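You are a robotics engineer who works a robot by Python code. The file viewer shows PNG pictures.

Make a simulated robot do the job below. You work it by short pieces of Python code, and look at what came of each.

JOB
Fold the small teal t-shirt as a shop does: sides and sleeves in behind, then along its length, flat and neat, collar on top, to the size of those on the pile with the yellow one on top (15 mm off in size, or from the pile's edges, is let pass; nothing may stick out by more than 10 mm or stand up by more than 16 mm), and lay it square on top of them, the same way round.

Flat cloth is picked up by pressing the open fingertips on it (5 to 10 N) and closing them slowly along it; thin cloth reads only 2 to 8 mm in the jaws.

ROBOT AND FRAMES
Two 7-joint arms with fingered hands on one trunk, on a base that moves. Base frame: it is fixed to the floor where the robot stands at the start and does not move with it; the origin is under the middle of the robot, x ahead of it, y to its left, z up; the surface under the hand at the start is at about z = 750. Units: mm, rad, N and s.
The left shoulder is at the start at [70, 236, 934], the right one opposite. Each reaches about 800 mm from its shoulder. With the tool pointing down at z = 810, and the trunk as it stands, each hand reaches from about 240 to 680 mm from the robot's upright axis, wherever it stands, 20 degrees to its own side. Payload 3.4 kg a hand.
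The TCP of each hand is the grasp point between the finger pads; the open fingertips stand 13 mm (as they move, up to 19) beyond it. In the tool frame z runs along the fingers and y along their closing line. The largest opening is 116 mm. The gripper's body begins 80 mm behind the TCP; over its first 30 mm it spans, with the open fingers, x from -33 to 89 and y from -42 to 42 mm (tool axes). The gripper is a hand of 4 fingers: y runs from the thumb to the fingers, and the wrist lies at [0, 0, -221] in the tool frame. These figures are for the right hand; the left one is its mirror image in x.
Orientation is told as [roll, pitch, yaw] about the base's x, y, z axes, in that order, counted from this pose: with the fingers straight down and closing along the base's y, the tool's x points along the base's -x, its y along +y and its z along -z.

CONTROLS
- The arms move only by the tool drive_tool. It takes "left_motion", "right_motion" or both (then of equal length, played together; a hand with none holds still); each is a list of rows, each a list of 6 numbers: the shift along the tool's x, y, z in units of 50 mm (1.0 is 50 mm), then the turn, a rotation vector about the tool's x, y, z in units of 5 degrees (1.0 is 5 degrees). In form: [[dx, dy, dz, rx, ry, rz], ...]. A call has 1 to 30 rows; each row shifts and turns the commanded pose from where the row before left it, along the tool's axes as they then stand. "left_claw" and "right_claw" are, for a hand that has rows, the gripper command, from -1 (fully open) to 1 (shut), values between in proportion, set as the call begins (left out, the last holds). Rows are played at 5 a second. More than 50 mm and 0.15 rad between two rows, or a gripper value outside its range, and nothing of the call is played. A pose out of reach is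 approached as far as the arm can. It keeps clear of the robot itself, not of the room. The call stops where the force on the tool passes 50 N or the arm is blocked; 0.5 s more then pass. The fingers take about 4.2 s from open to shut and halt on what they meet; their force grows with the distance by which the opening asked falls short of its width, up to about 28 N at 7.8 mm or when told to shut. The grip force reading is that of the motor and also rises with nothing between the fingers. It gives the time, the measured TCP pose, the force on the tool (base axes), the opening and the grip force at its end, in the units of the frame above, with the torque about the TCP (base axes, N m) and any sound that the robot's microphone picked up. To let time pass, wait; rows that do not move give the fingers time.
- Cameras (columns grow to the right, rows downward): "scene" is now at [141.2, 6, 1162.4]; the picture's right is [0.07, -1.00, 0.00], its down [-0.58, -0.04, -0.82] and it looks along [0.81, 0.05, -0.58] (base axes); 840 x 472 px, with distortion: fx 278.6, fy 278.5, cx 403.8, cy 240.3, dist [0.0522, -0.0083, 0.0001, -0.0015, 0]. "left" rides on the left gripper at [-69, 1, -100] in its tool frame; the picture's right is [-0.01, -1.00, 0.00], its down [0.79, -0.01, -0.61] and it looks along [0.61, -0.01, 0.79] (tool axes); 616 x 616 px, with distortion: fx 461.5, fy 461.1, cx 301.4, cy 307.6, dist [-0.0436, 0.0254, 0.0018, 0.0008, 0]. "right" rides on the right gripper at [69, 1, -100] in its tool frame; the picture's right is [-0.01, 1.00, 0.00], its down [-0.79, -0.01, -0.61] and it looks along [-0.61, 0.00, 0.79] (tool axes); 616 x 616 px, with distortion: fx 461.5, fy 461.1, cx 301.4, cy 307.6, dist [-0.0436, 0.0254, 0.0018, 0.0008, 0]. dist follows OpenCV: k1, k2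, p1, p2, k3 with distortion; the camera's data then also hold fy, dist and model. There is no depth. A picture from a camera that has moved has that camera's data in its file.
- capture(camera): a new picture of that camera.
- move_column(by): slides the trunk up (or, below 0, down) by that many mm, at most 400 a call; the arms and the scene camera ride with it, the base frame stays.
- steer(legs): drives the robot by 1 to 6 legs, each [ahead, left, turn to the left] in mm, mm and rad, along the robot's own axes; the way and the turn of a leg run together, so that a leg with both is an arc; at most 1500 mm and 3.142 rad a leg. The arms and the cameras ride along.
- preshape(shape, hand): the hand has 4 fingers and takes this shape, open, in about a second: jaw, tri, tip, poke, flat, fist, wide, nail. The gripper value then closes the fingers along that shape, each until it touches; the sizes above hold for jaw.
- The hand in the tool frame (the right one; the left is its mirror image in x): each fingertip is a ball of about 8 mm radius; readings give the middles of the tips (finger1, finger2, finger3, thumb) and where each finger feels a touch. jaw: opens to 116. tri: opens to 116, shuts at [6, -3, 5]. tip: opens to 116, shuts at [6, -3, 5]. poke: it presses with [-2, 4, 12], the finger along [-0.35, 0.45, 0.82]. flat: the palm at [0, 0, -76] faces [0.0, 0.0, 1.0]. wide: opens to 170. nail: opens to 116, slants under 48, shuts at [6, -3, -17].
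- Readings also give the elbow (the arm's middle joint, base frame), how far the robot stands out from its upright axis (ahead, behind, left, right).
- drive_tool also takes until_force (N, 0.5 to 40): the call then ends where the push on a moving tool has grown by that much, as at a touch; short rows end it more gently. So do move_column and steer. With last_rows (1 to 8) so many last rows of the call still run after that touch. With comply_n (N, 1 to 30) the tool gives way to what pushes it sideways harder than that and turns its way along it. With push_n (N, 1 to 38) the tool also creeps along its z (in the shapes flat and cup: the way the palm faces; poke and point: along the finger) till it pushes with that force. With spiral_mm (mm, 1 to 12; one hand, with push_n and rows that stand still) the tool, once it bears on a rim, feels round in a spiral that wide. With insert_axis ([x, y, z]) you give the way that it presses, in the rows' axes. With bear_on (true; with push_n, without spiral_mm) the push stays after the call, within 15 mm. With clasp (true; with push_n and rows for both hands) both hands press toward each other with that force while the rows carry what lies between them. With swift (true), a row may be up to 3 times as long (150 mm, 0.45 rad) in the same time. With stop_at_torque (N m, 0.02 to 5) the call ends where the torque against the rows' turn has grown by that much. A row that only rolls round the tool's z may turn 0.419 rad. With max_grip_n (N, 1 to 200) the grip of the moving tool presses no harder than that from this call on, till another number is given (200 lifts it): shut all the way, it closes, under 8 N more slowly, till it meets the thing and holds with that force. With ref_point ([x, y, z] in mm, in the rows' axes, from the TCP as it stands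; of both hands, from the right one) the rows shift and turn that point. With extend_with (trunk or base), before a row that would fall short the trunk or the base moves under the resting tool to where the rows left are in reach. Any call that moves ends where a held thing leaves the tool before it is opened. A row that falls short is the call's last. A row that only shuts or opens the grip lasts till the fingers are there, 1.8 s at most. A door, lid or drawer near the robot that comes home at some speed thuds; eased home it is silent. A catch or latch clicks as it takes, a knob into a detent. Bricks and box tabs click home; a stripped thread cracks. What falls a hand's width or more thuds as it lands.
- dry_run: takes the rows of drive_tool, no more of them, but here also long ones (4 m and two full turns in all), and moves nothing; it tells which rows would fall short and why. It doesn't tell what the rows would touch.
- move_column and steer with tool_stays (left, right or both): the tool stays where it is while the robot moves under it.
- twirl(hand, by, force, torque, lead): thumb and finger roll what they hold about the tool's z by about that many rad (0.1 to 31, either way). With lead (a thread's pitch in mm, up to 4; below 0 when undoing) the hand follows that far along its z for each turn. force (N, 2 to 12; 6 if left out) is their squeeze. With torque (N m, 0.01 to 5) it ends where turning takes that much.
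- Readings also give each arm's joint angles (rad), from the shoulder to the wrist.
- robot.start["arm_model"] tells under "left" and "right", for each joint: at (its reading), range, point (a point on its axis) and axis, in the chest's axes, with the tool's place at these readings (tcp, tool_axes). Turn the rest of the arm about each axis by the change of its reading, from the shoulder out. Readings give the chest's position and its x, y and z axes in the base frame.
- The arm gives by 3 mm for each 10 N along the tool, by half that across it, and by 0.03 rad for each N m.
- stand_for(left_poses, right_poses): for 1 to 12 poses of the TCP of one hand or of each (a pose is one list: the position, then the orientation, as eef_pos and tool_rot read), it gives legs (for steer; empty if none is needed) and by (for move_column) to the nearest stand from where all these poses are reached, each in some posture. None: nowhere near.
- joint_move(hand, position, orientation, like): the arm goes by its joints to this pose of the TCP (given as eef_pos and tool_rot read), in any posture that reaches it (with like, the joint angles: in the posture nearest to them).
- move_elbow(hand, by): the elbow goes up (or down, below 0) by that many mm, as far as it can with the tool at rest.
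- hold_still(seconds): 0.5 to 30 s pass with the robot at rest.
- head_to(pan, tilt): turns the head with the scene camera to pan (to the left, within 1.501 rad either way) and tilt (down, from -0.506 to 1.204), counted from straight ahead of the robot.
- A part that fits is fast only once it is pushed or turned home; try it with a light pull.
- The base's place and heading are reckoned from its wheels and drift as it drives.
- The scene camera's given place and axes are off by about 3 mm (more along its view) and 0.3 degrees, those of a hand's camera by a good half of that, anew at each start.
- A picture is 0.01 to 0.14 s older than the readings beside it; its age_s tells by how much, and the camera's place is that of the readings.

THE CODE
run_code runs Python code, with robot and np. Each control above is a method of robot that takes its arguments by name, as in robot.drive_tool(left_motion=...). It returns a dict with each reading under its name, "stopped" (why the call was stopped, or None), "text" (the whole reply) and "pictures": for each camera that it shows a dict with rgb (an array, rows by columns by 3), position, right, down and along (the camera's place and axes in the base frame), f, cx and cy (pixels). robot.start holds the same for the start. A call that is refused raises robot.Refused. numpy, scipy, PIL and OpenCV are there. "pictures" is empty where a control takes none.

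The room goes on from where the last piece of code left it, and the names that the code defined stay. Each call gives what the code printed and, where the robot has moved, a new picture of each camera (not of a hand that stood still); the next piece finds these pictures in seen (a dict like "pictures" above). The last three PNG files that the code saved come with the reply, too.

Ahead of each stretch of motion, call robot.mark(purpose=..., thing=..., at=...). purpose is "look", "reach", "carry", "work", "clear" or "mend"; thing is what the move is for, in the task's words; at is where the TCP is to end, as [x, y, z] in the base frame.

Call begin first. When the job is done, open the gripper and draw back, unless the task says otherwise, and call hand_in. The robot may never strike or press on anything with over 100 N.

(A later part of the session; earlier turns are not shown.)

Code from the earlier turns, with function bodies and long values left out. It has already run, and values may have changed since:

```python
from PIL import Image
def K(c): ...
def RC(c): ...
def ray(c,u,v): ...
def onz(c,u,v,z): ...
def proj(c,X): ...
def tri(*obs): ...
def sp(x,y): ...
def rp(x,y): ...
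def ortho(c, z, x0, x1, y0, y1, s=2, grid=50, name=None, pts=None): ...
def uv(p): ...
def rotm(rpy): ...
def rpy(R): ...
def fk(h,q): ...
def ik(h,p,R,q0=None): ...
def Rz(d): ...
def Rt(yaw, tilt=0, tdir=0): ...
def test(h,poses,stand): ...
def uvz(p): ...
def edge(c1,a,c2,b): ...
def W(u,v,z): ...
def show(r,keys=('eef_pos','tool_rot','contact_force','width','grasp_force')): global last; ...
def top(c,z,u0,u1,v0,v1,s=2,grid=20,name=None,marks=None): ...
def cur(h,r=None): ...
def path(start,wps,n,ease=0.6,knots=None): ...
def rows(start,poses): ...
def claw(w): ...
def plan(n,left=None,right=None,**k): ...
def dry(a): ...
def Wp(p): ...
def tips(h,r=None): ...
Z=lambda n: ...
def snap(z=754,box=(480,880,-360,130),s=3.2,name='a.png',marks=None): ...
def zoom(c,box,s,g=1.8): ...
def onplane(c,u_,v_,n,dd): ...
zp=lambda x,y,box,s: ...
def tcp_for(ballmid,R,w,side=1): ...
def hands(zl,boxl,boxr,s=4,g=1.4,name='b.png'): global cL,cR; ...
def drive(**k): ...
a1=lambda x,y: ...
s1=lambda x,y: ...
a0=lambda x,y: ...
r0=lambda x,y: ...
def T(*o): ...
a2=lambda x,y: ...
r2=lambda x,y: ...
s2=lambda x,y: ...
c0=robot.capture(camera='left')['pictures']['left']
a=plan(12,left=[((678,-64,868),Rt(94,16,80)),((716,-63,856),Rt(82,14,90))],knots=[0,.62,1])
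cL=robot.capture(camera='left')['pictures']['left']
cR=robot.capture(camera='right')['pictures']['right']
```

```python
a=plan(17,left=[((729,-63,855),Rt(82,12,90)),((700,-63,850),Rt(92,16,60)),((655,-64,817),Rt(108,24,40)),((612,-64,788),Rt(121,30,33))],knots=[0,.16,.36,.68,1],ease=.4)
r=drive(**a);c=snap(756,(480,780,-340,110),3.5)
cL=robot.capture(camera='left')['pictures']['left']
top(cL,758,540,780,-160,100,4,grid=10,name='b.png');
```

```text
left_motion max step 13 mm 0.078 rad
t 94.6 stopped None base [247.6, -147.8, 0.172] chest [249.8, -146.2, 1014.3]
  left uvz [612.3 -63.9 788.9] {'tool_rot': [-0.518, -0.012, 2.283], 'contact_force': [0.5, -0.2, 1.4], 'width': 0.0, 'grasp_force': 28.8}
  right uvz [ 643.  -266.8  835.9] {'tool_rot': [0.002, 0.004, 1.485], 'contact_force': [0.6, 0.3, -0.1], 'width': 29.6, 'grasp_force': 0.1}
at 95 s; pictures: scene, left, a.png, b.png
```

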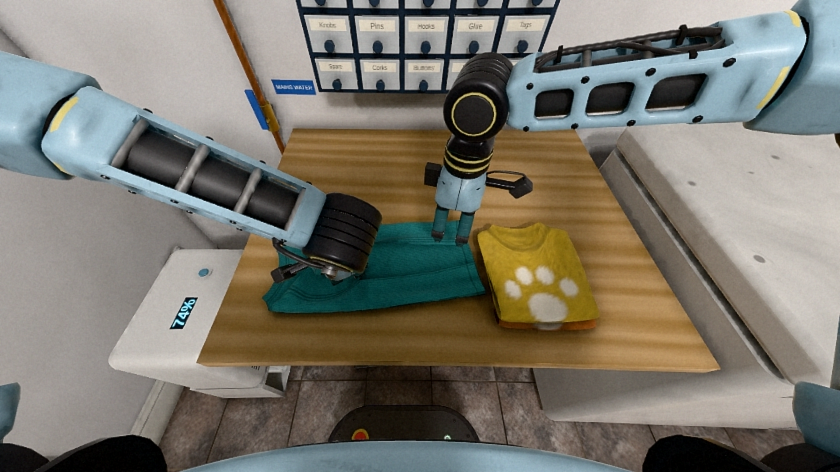

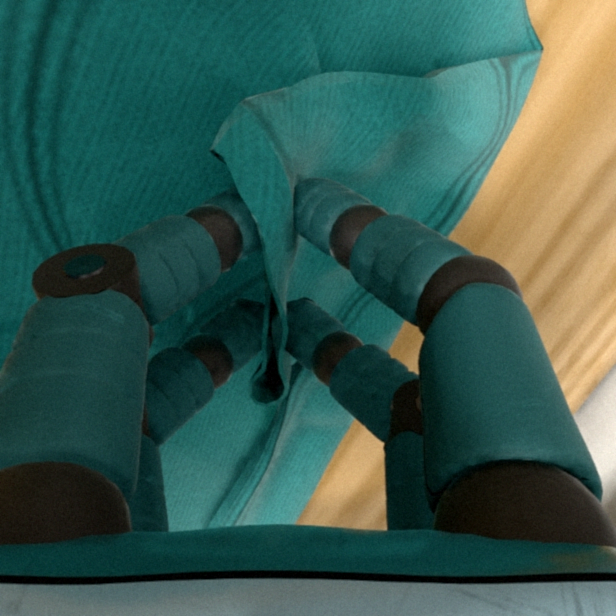

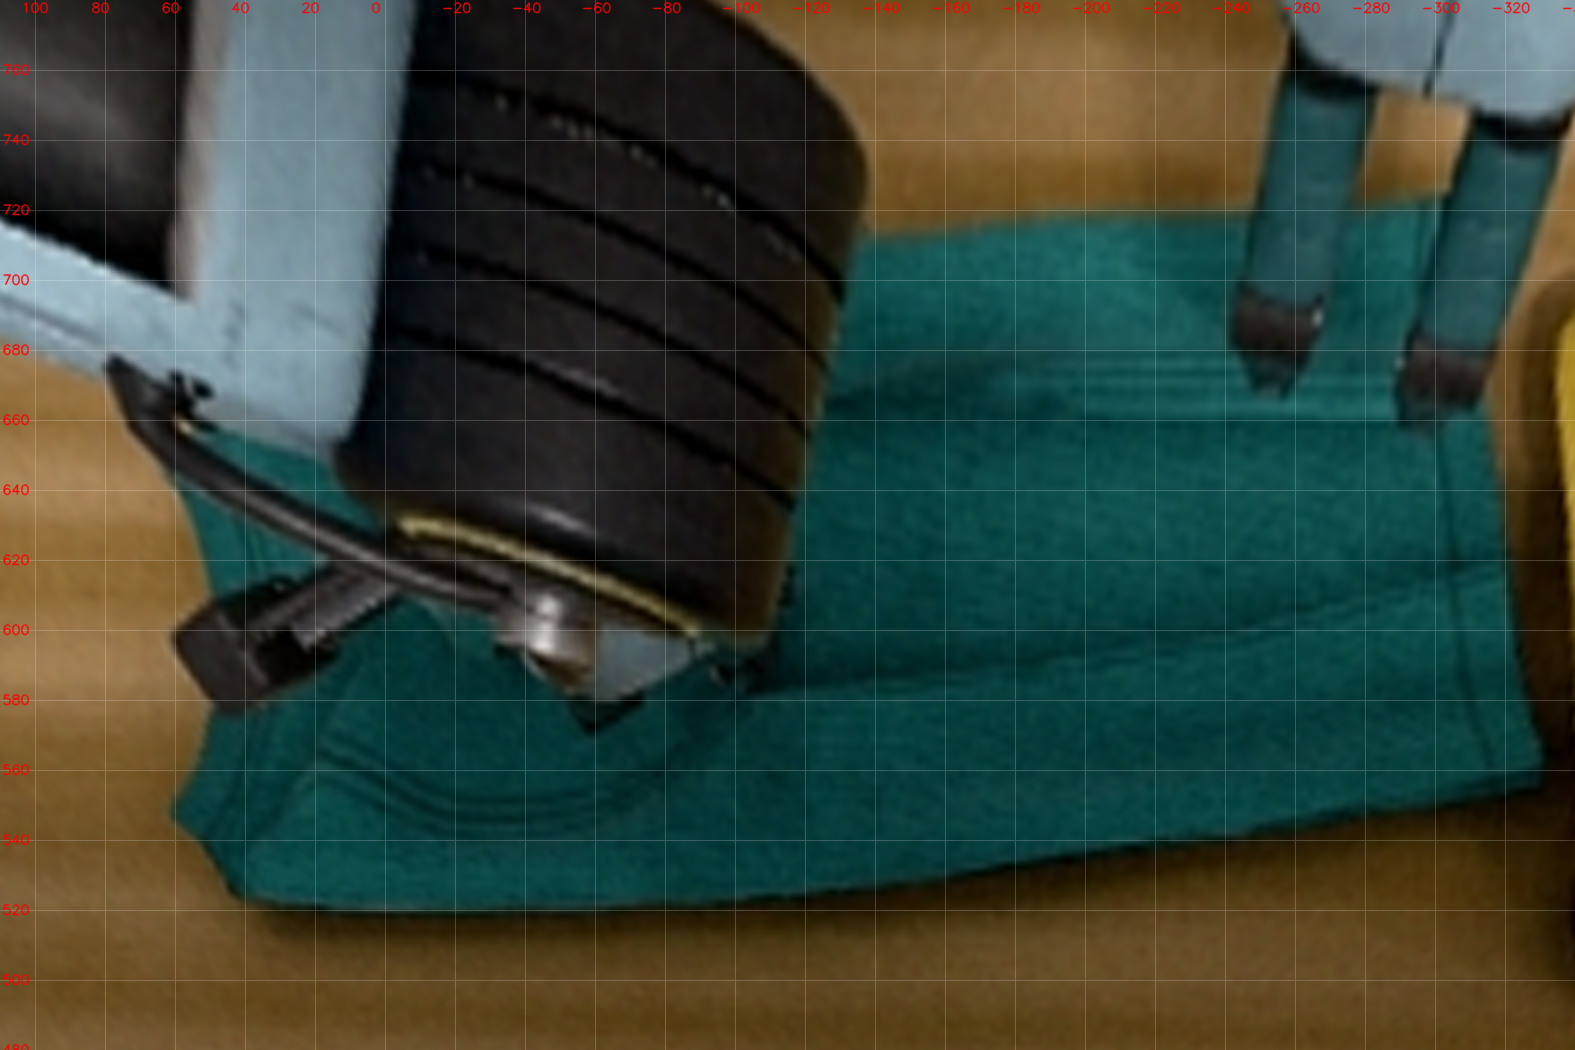

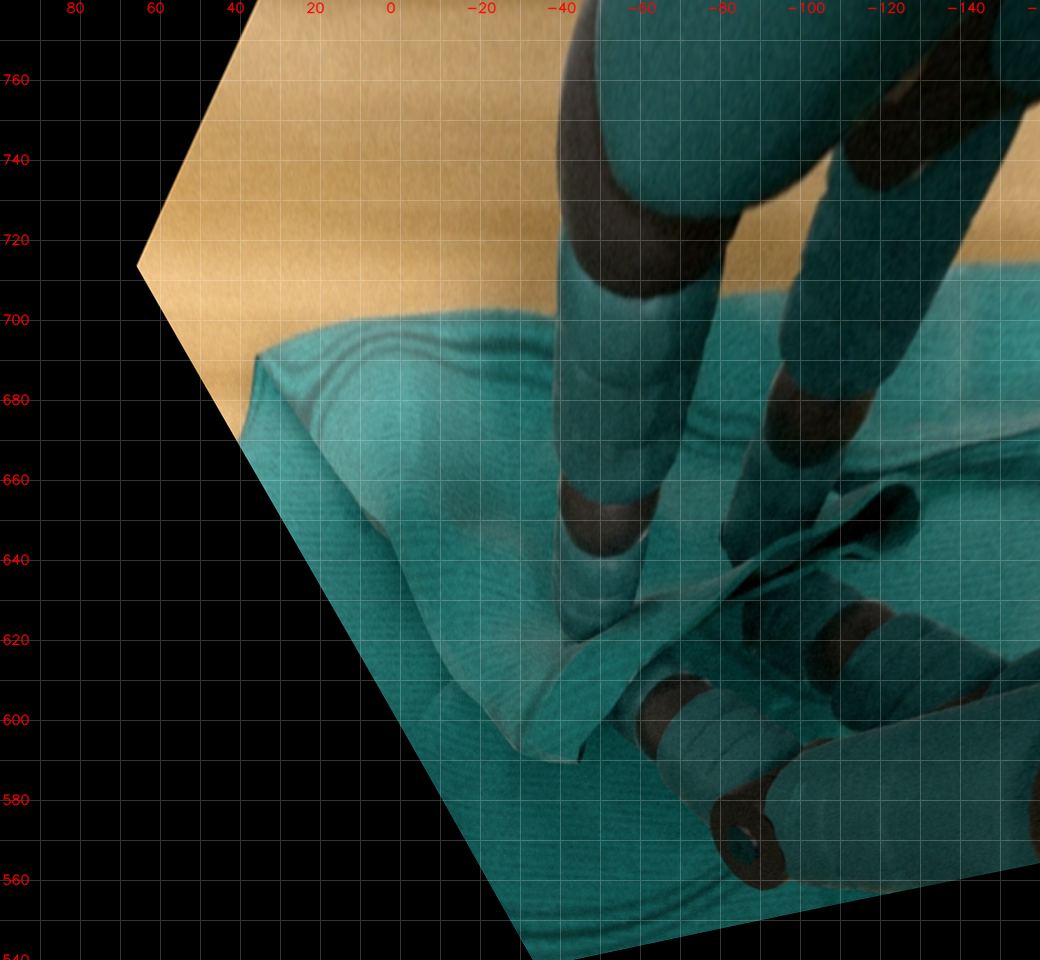

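```python
a=plan(7,left=[((588,-61,786),Rt(116,28,28))])
r=drive(**a);c=snap(756,(480,780,-340,110),3.5)
cL=robot.capture(camera='left')['pictures']['left']
top(cL,758,540,780,-220,100,4,grid=10,name='b.png');
```

```text
left_motion max step 5 mm 0.016 rad
t 96.4 stopped None base [247.6, -147.8, 0.172] chest [249.7, -146.3, 1014.3]
  left uvz [588.3 -61.4 785.6] {'tool_rot': [-0.492, -0.023, 2.211], 'contact_force': [0.2, -0.1, 0.5], 'width': 0.0, 'grasp_force': 28.0}
  right uvz [ 643.  -266.9  835.9] {'tool_rot': [0.002, 0.004, 1.485], 'contact_force': [0.7, 0.4, -0.1], 'width': 29.6, 'grasp_force': 0.2}
at 96 s; pictures: scene, left, a.png, b.png
```

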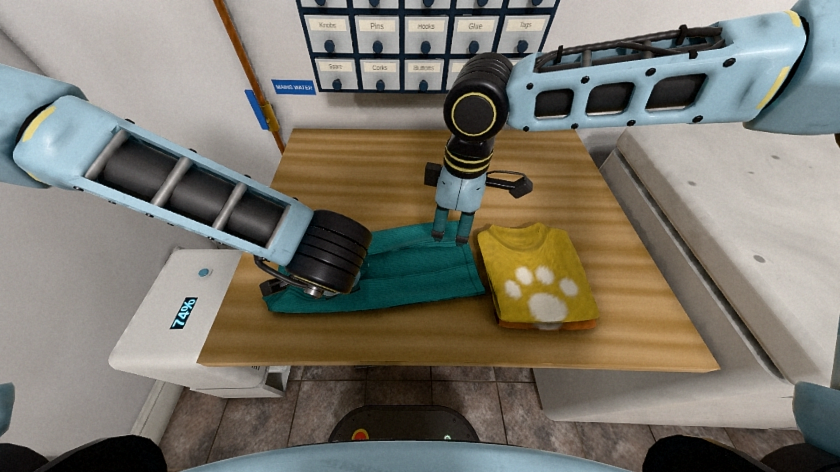

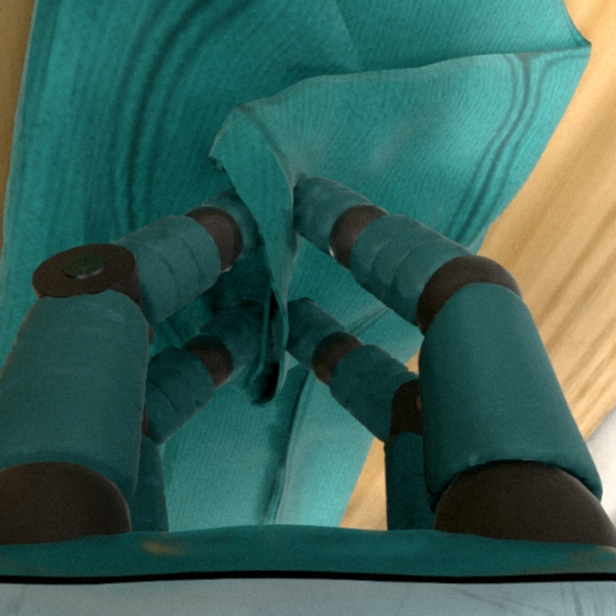

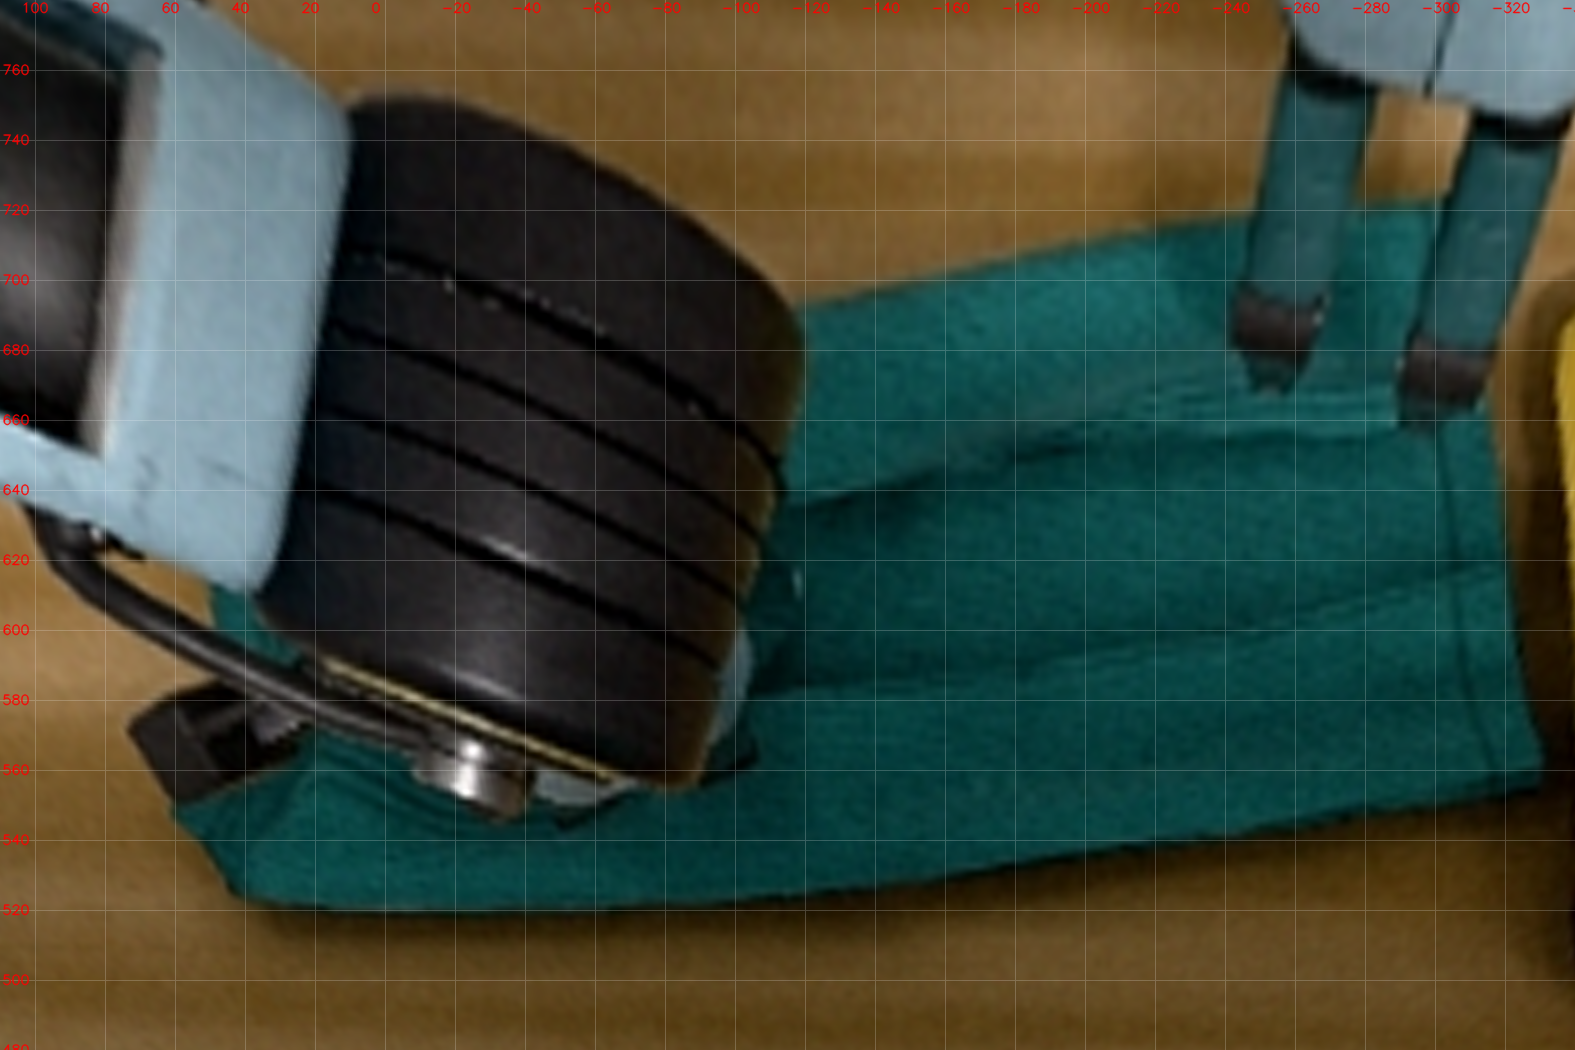

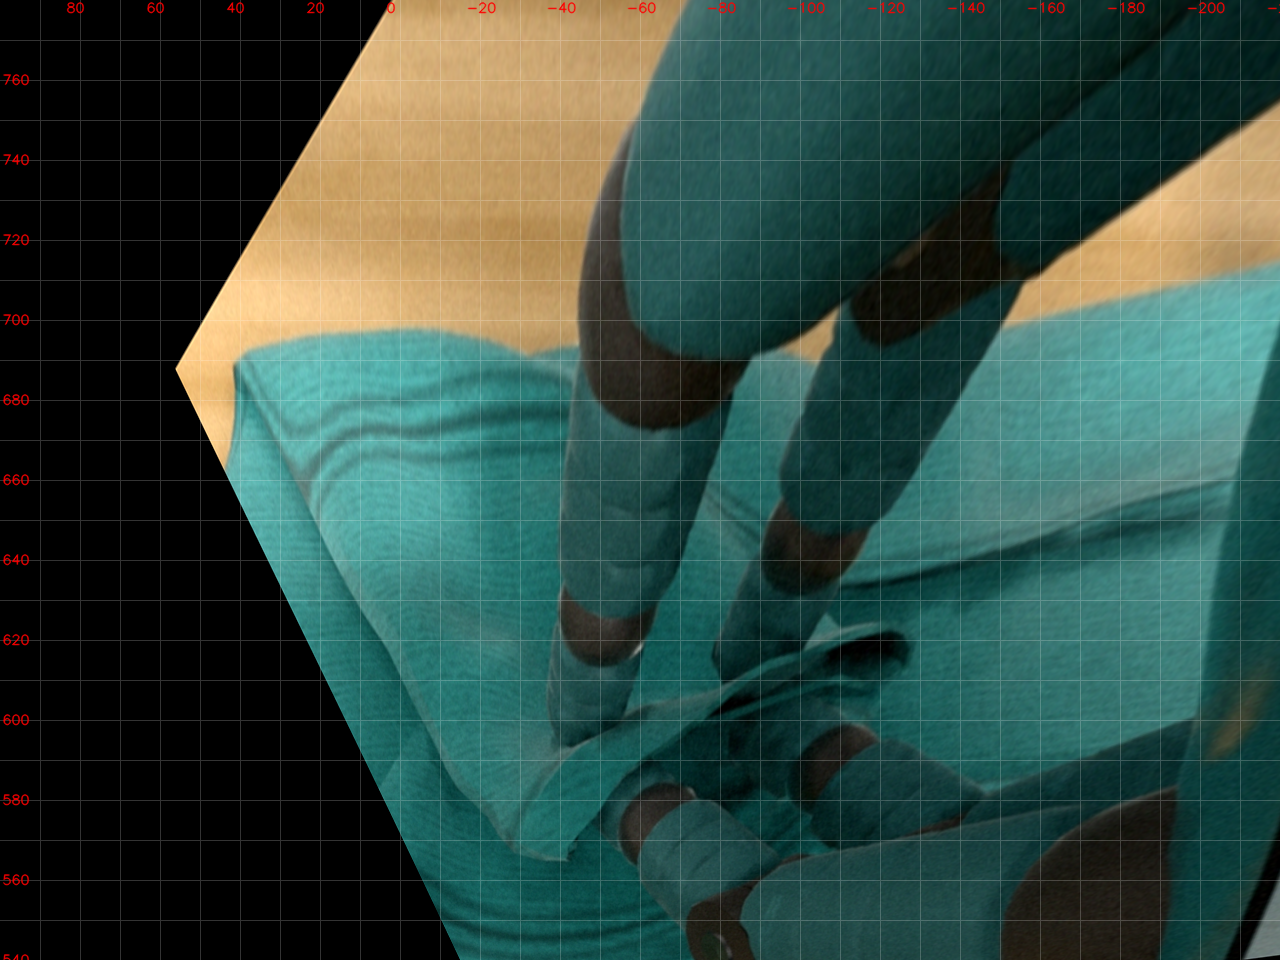

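```python
robot.mark(purpose='clear',thing='far cuff of the teal t-shirt',at=Wp((640,60,860)))
a=plan(9,left=[((585,-63,788),Rt(116,26,28)),((570,-71,793),Rt(116,16,28)),((560,-75,803),Rt(116,8,28))],knots=[0,.3,.7,1],ease=.2)
r=drive(**a,left_claw=claw(38))
cL=robot.capture(camera='left')['pictures']['left'];Image.fromarray(zoom(cL,(150,50,500,450),3,1.5)).save('b.png')
```

```text
left_motion max step 6 mm 0.053 rad
t 98.9 stopped None base [247.6, -147.8, 0.172] chest [249.7, -146.1, 1013.1]
  left uvz [559.8 -75.  803.4] {'tool_rot': [-0.134, 0.002, 2.197], 'contact_force': [0.8, 0.4, 0.1], 'width': 38.8, 'grasp_force': 0.0}
  right uvz [ 643.1 -266.7  835.9] {'tool_rot': [0.002, 0.004, 1.485], 'contact_force': [0.9, 0.3, -0.1], 'width': 29.6, 'grasp_force': 0.0}
at 99 s; pictures: scene, left, b.png
```

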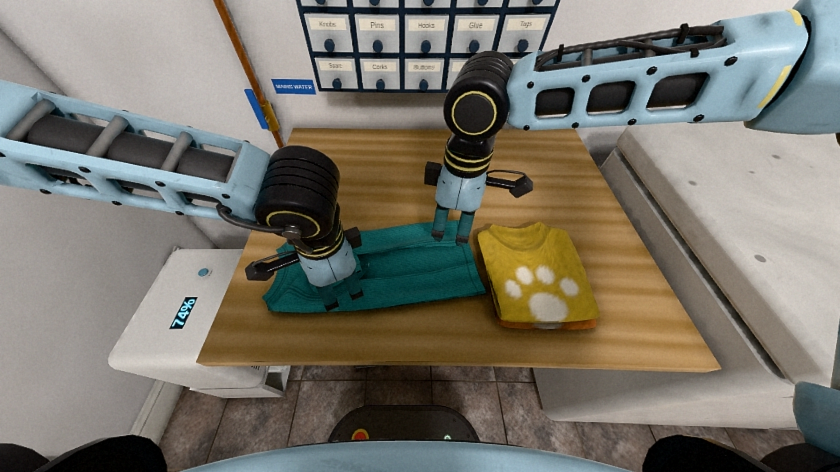

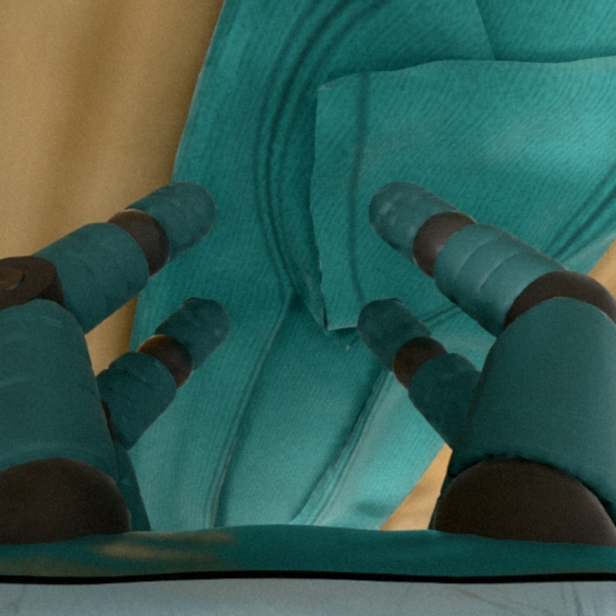

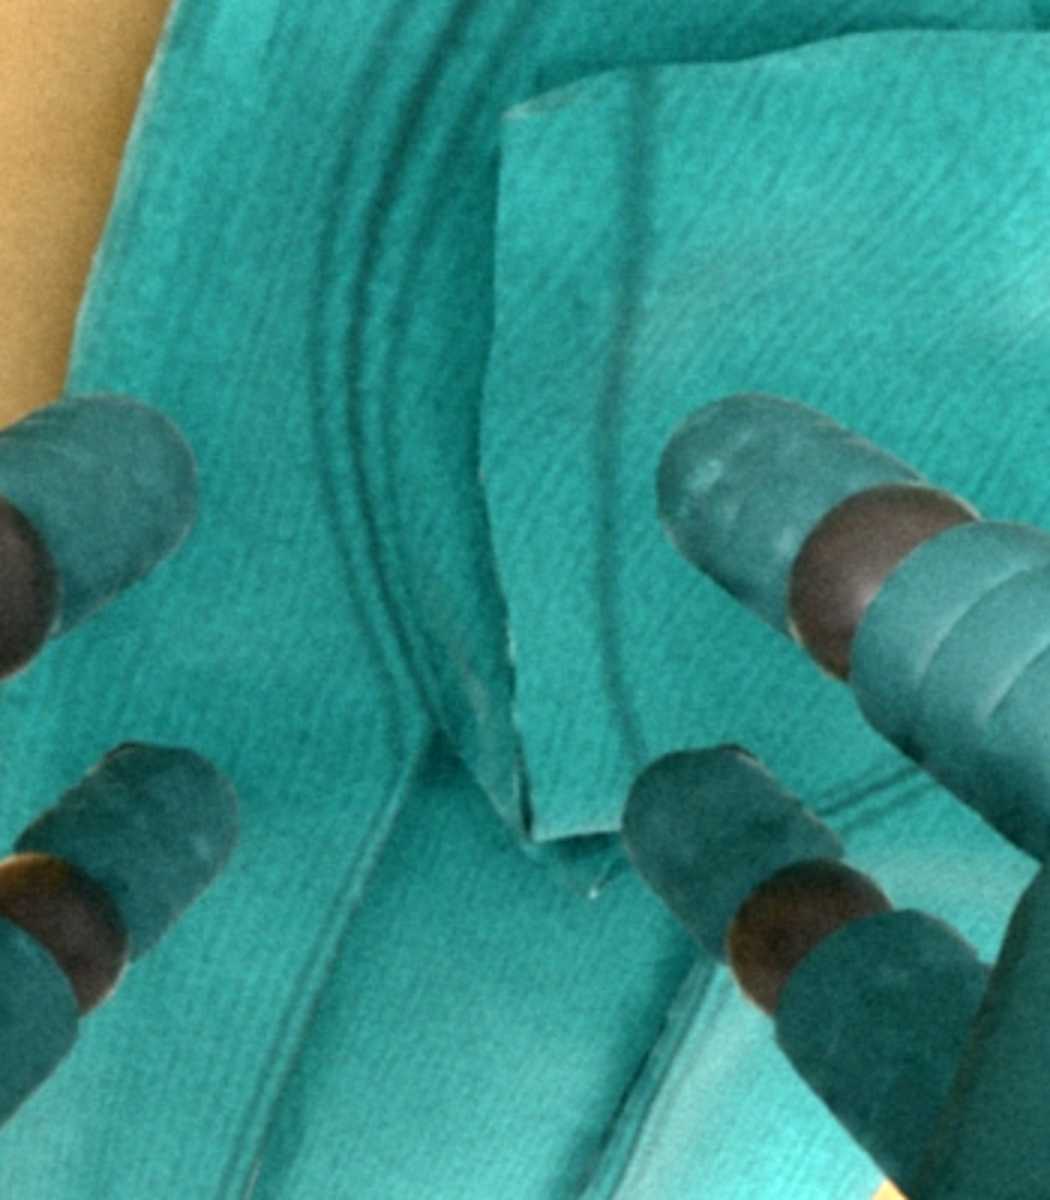

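```python
a=plan(16,left=[((580,-62,815),Rt(70)),((607,-50,795),Rt(1))],right=[((638,-258,818),Rt(48)),((632,-250,785),Rt(8.5))],knots=[0,.42,1],ease=.3)
d=robot.dry_run(**a);print(d['text'][:100])
if 'every row is in reach' in d['text']:
    robot.mark(purpose='reach',thing='middle line of the teal t-shirt, to turn it on the table',at=Wp((607,-50,772)))
    r=drive(**a,left_claw=claw(50),right_claw=claw(54));c=snap(756,(480,780,-360,110),3.4,marks=tips('left')+tips('right'))
    hands(758,(500,760,-170,90),(500,760,-360,-130),3.5)
```

```text
left_motion max step 4 mm 0.149 rad
right_motion max step 4 mm 0.085 rad
every row is in reach
left fingertips at the last pose, as now bent (base frame): [[620.0, 88.0, 790
t 102.7 stopped None base [247.6, -147.8, 0.172] chest [249.8, -145.7, 1013.7]
  left uvz [606.8 -49.3 795. ] {'tool_rot': [0.002, -0.004, 0.194], 'contact_force': [0.0, -0.4, 0.1], 'width': 50.2, 'grasp_force': 0.1}
  right uvz [ 632.4 -249.6  784.3] {'tool_rot': [0.002, 0.0, 0.326], 'contact_force': [0.4, -0.3, -0.3], 'width': 53.8, 'grasp_force': 0.0}
at 103 s; pictures: scene, right, left, a.png, b.png
```

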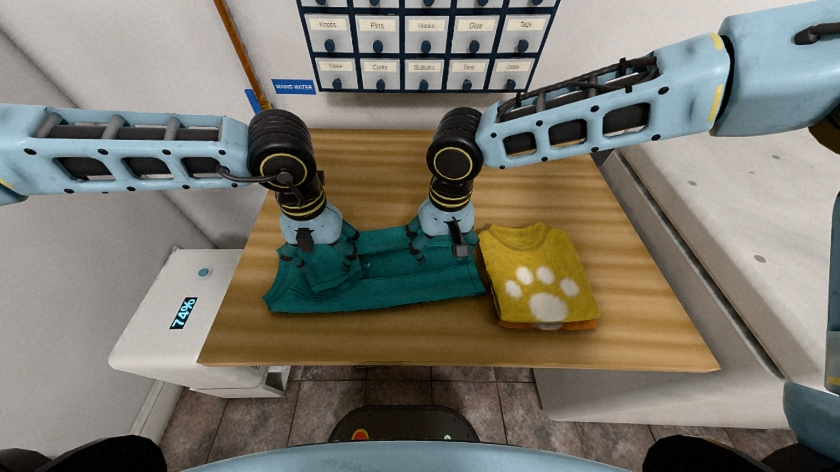

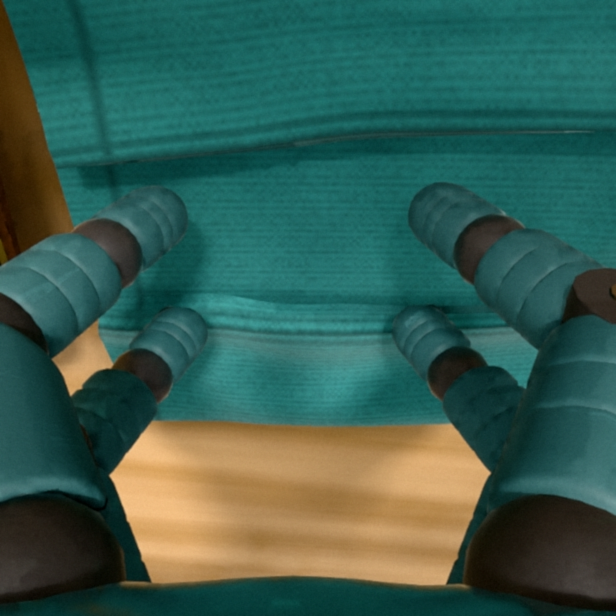

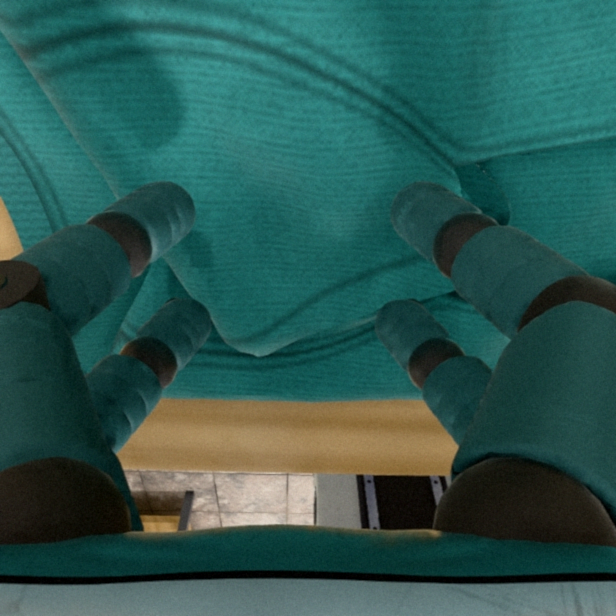

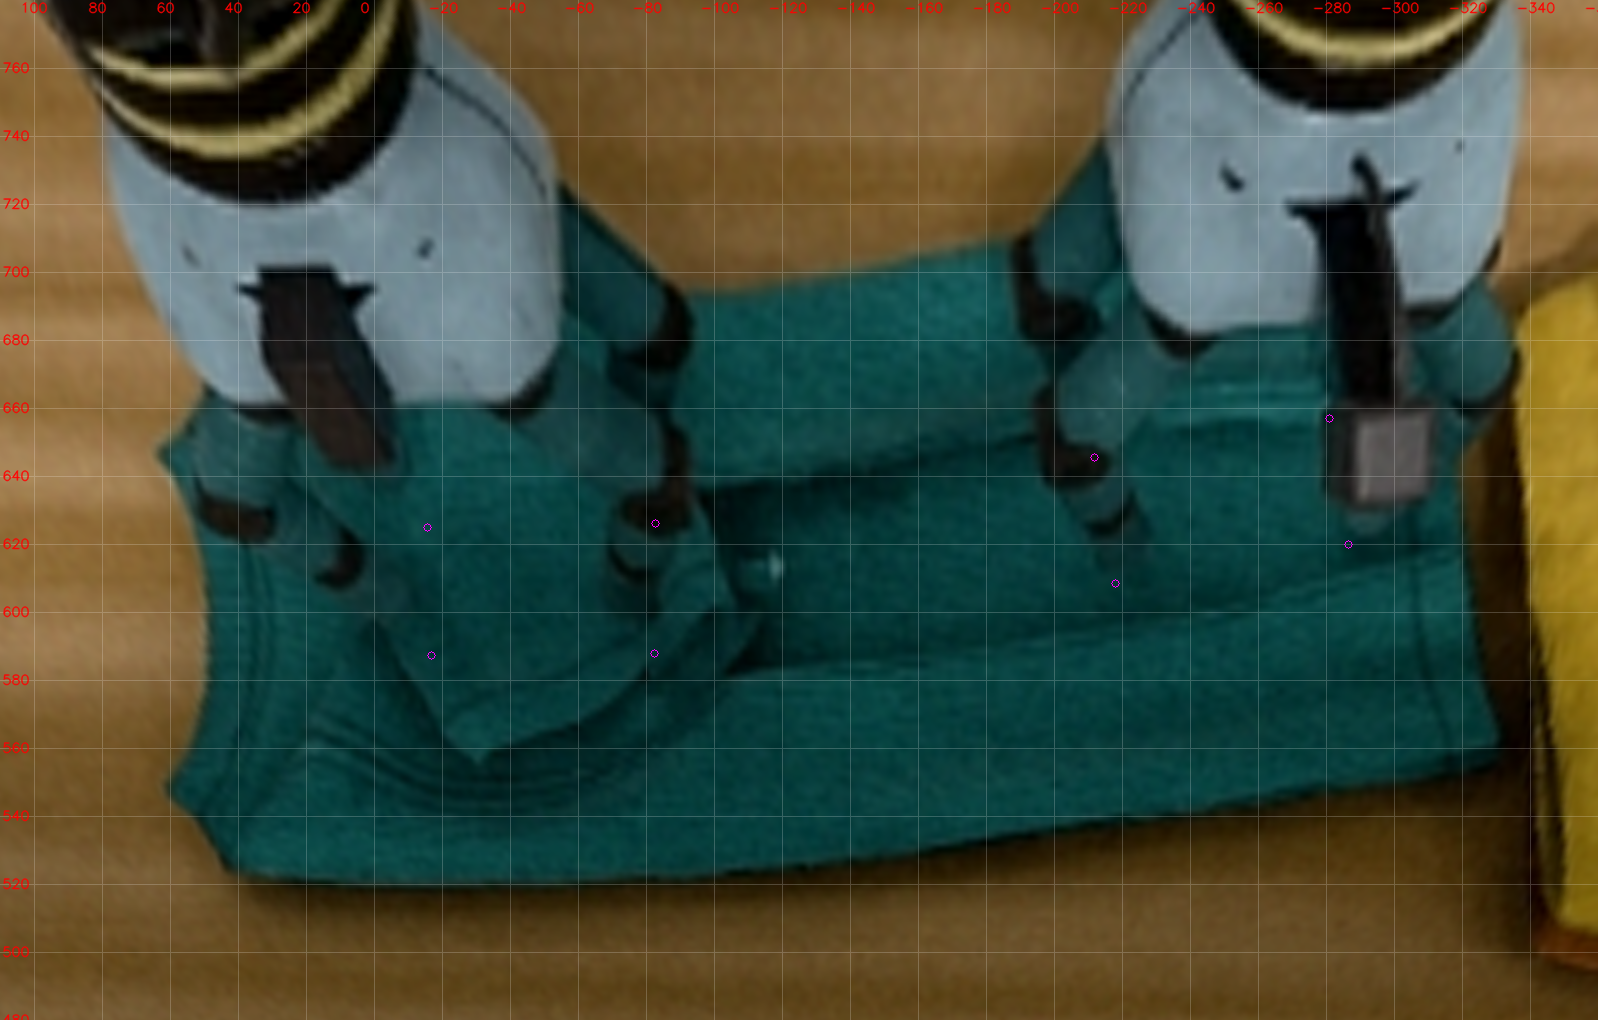

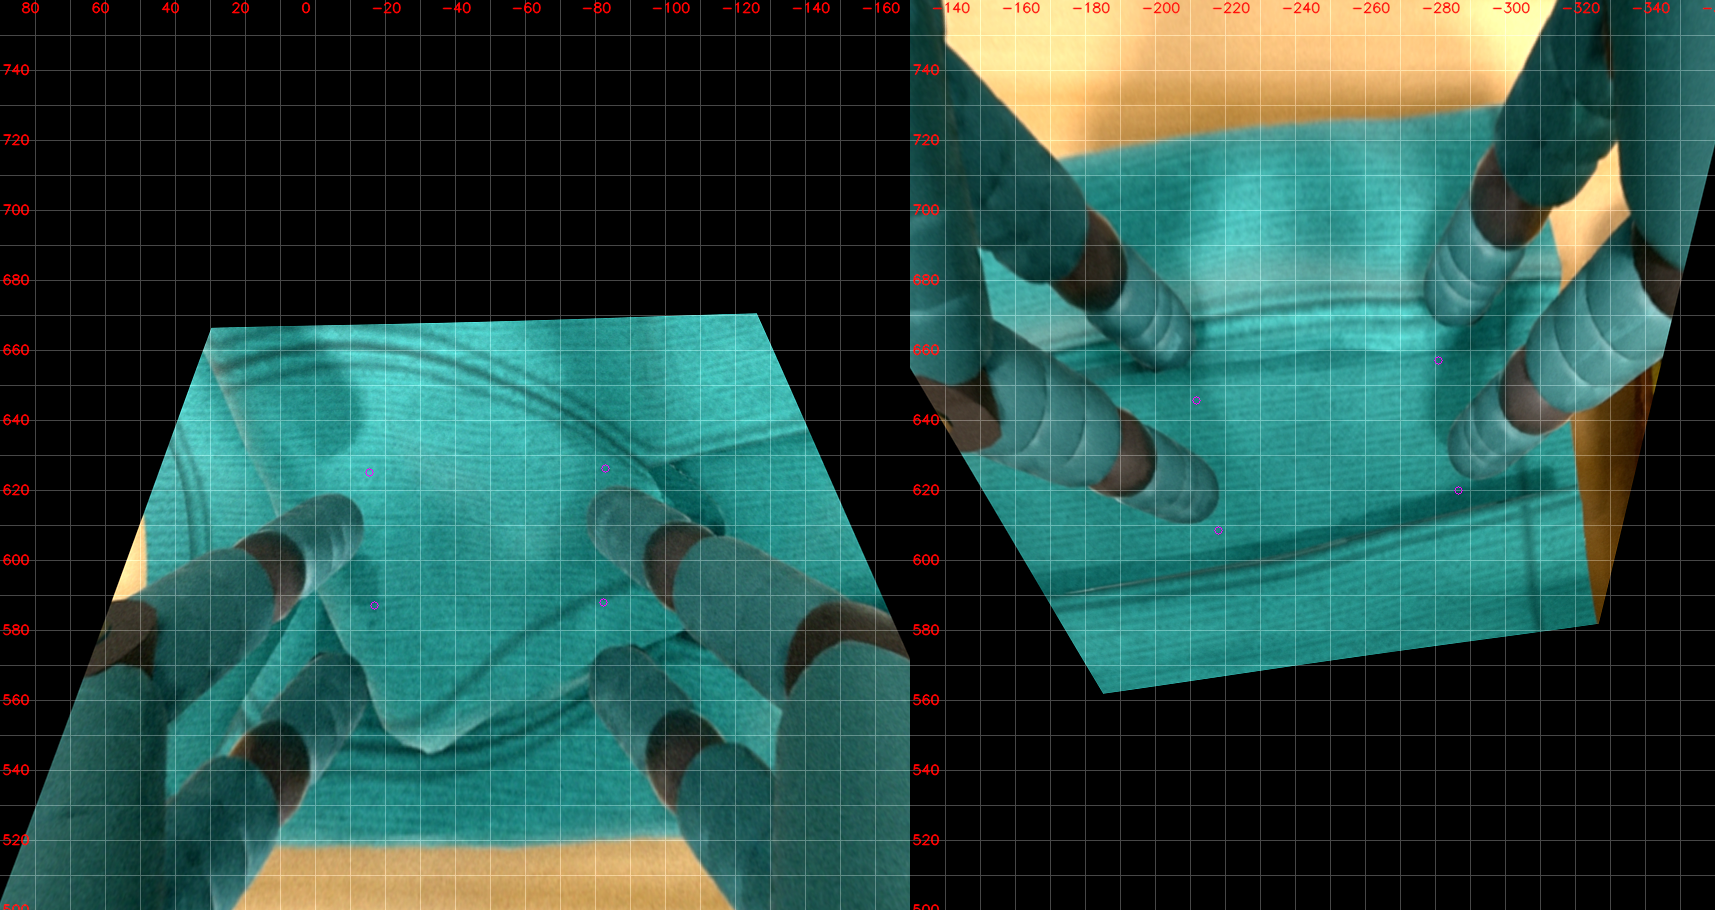

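```python
a=plan(4,left=[((607,-50,776),Rt(1))],right=[((631.5,-249,769),Rt(8.5))]);r=drive(**a)
r=drive(left_motion=Z(5),right_motion=Z(5),push_n=4)
pl,Rl=cur('left');pr,Rr_=cur('right');zl,zr=pl[2],pr[2]
D0=np.linalg.norm((pr-pl)[:2]);A0=np.degrees(np.arctan2(pr[1]-pl[1],pr[0]-pl[0]));M0=(pl+pr)[:2]/2;print(D0,A0,M0)
def strip_pose(M,f,g):
    # f: share of the turn; g: share of the straightening
    ang=A0*(1-f);e=np.array([np.cos(np.radians(ang)),np.sin(np.radians(ang))])*(D0+4*g)/2
    yl=90+ang+(1-(90+A0))*(1-g);yr=90+ang+(8.5-(90+A0))*(1-g)
    return (np.r_[np.array(M)-e,zl],Rt(yl)),(np.r_[np.array(M)+e,zr],Rt(yr))
wp=[strip_pose((625,-130),.05,.5),strip_pose((636,-117),.25,1)]
a=plan(12,left=[w[0] for w in wp],right=[w[1] for w in wp],knots=[0,.45,1],ease=.4)
robot.mark(purpose='work',thing='turn the teal t-shirt on the table, collar to the front edge',at=Wp((500,-190,771)))
r=drive(**a,push_n=4);c=snap(756,(440,800,-380,130),3.2)
```

```text
left_motion max step 6 mm 0.002 rad
right_motion max step 5 mm 0.001 rad
t 103.9 stopped None base [247.6, -147.8, 0.172] chest [249.8, -145.7, 1014.1]
  left uvz [606.5 -49.3 775.9] {'tool_rot': [0.002, 0.007, 0.194], 'contact_force': [-0.6, 0.1, 1.2], 'width': 50.2, 'grasp_force': 0.1}
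  right uvz [ 632.  -248.5  769.6] {'tool_rot': [0.002, 0.0, 0.326], 'contact_force': [0.0, -0.4, 0.1], 'width': 53.8, 'grasp_force': 0.0}
t 105.6 stopped None base [247.6, -147.8, 0.172] chest [249.4, -145.8, 1014.2]
  left uvz [606.8 -49.8 771.9] {'tool_rot': [0.002, 0.005, 0.194], 'contact_force': [-0.4, -0.8, 1.4], 'width': 50.2, 'grasp_force': 0.0}
  right uvz [ 631.8 -248.8  765.3] {'tool_rot': [0.0, -0.002, 0.326], 'contact_force': [0.5, -0.3, 5.2], 'width': 54.0, 'grasp_force': 0.1}
200.53727832999027 -82.83005208010303 [ 619.28166635 -149.3054176 ]
left_motion max step 4 mm 0.062 rad
right_motion max step 8 mm 0.050 rad
t 108.7 stopped None base [247.6, -147.8, 0.172] chest [249.1, -145.8, 1014.2]
  left uvz [588.1 -26.7 768.9] {'tool_rot': [-0.003, 0.0, 0.655], 'contact_force': [1.9, -0.3, 3.9], 'width': 49.8, 'grasp_force': 0.1}
  right uvz [ 683.2 -208.1  765.4] {'tool_rot': [-0.003, -0.002, 0.656], 'contact_force': [-1.3, -1.1, 4.4], 'width': 54.4, 'grasp_force': 0.0}
at 109 s; pictures: scene, right, left, a.png
```

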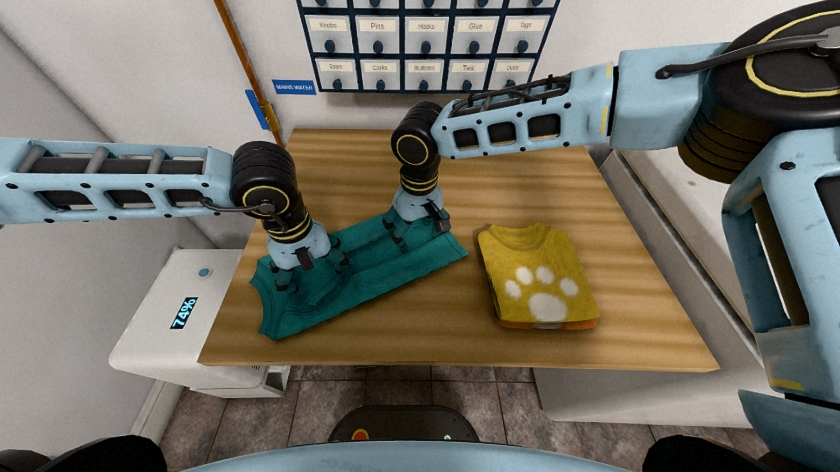

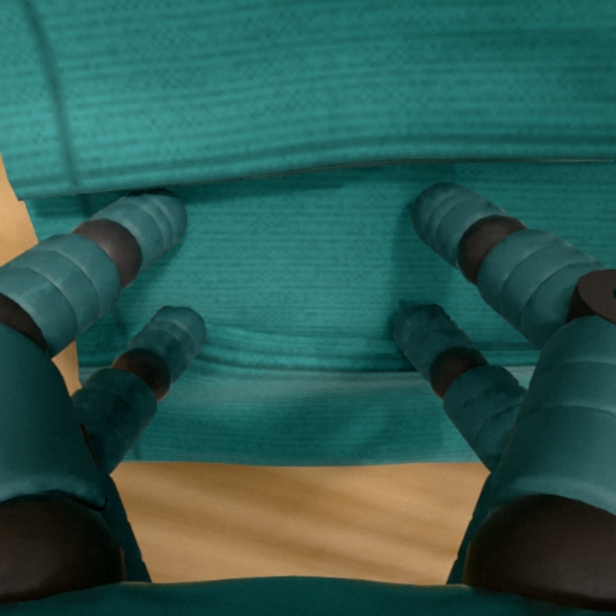

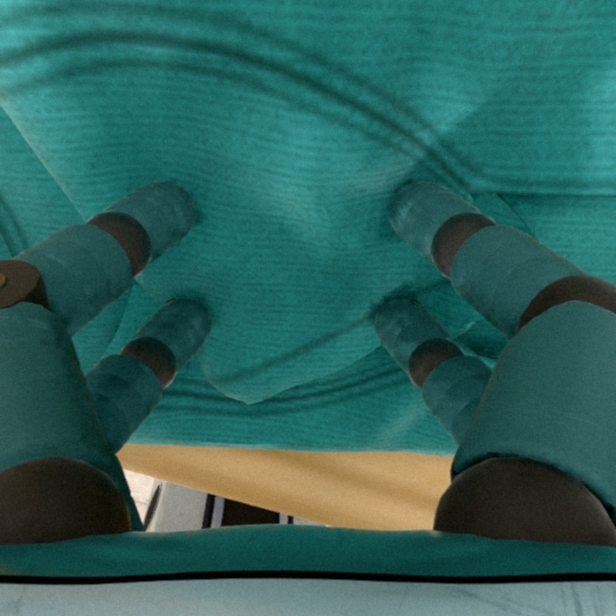

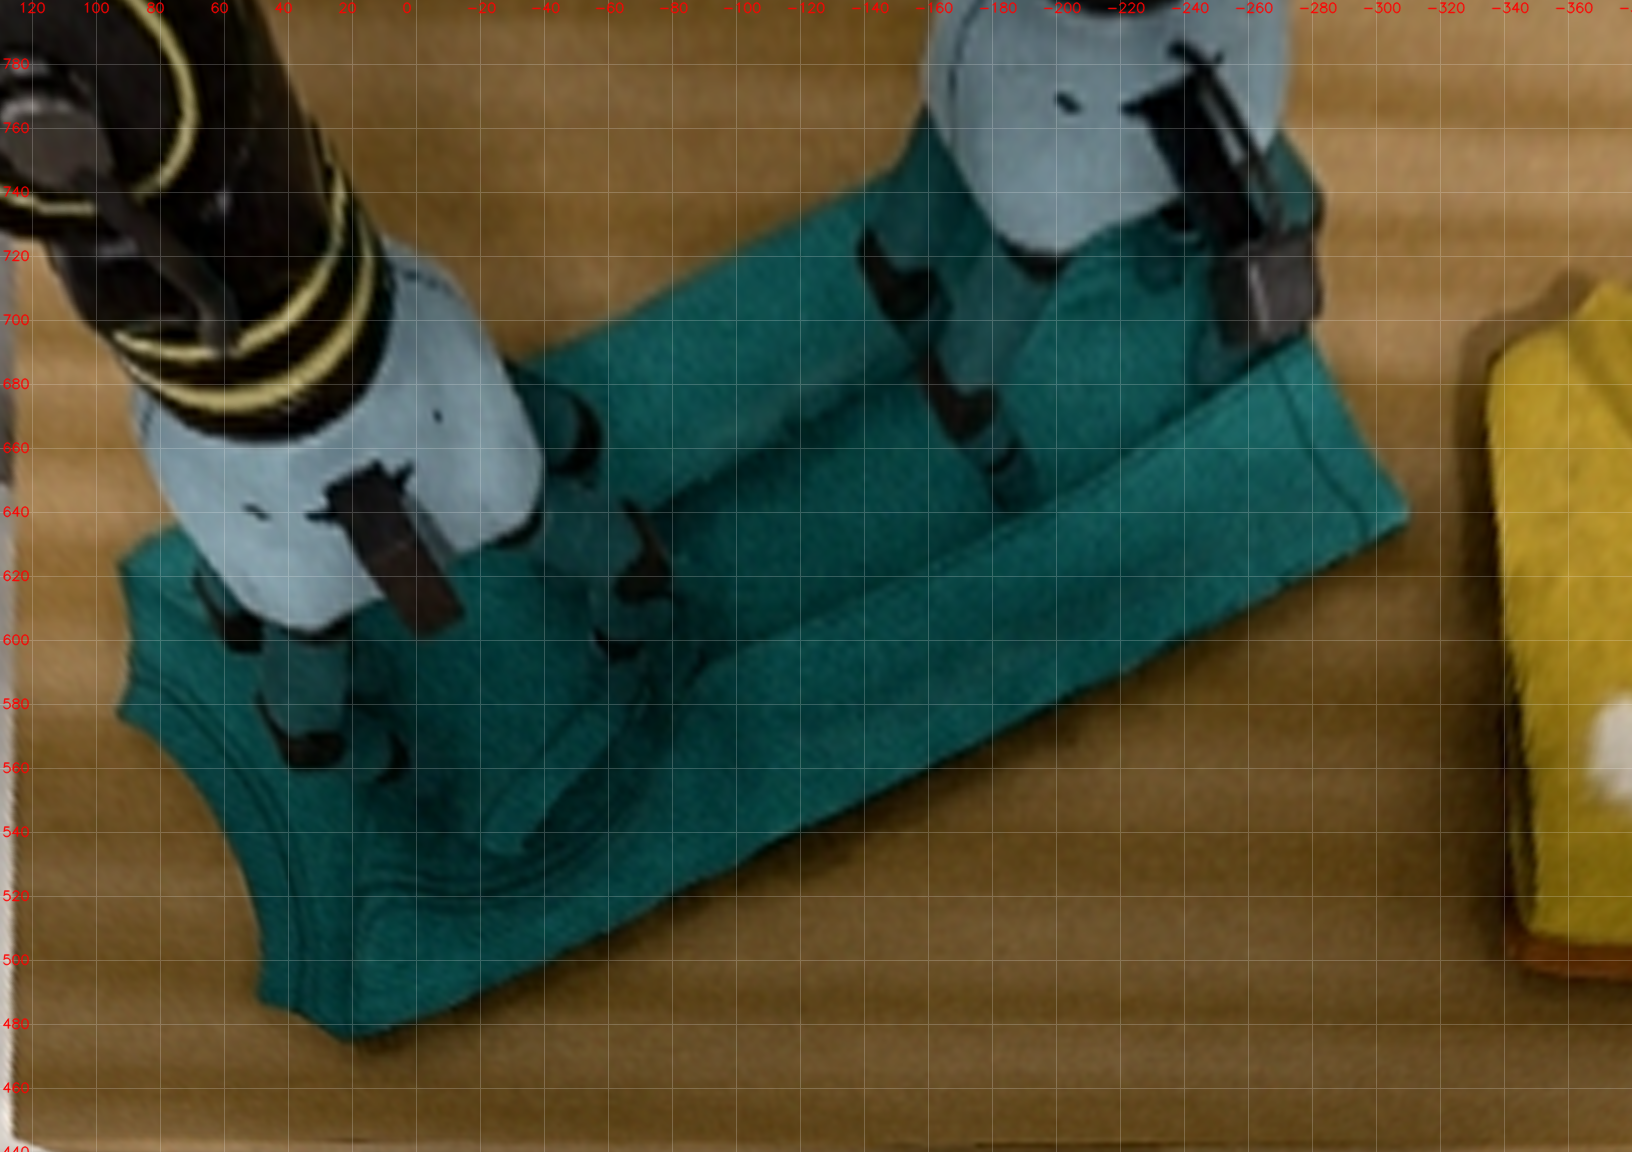

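```python
zl,zr=cur('left')[0][2],cur('right')[0][2]
wp=[strip_pose((655,-122),.5,1),strip_pose((672,-148),.8,1),strip_pose((664,-186),1,1),strip_pose((604,-190),1,1)]
a=plan(28,left=[w[0] for w in wp],right=[w[1] for w in wp],knots=[0,.23,.5,.76,1],ease=.35)
d=robot.dry_run(**a);print(d['text'][:400])
if 'every row is in reach' in d['text']:
    r=drive(**a,push_n=4);c=snap(756,(380,860,-420,0),3)
```

```text
left_motion max step 14 mm 0.067 rad
right_motion max step 10 mm 0.067 rad
every row is in reach
left fingertips at the last pose, as now bent (base frame): [[492.0, -87.0, 762.0], [499.0, -125.0, 762.0], [564.0, -113.0, 762.0], [557.0, -76.0, 762.0]]
right fingertips at the last pose, as now bent (base frame): [[698.0, -89.0, 760.0], [690.0, -52.0, 759.0], [760.0, -40.0, 759.0], [767.0, -76.0, 759.0]]
t 115.1 stopped None base [247.6, -147.8, 0.172] chest [249.9, -146.2, 1014.1]
  left uvz [ 502.5 -189.8  768.9] {'tool_rot': [-0.002, -0.002, 1.749], 'contact_force': [1.0, 0.0, 3.6], 'width': 50.2, 'grasp_force': 0.1}
  right uvz [ 707.6 -190.   765.3] {'tool_rot': [-0.002, -0.003, 1.745], 'contact_force': [1.0, 0.1, 3.6], 'width': 53.8, 'grasp_force': 0.1}
at 115 s; pictures: scene, right, left, a.png
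```

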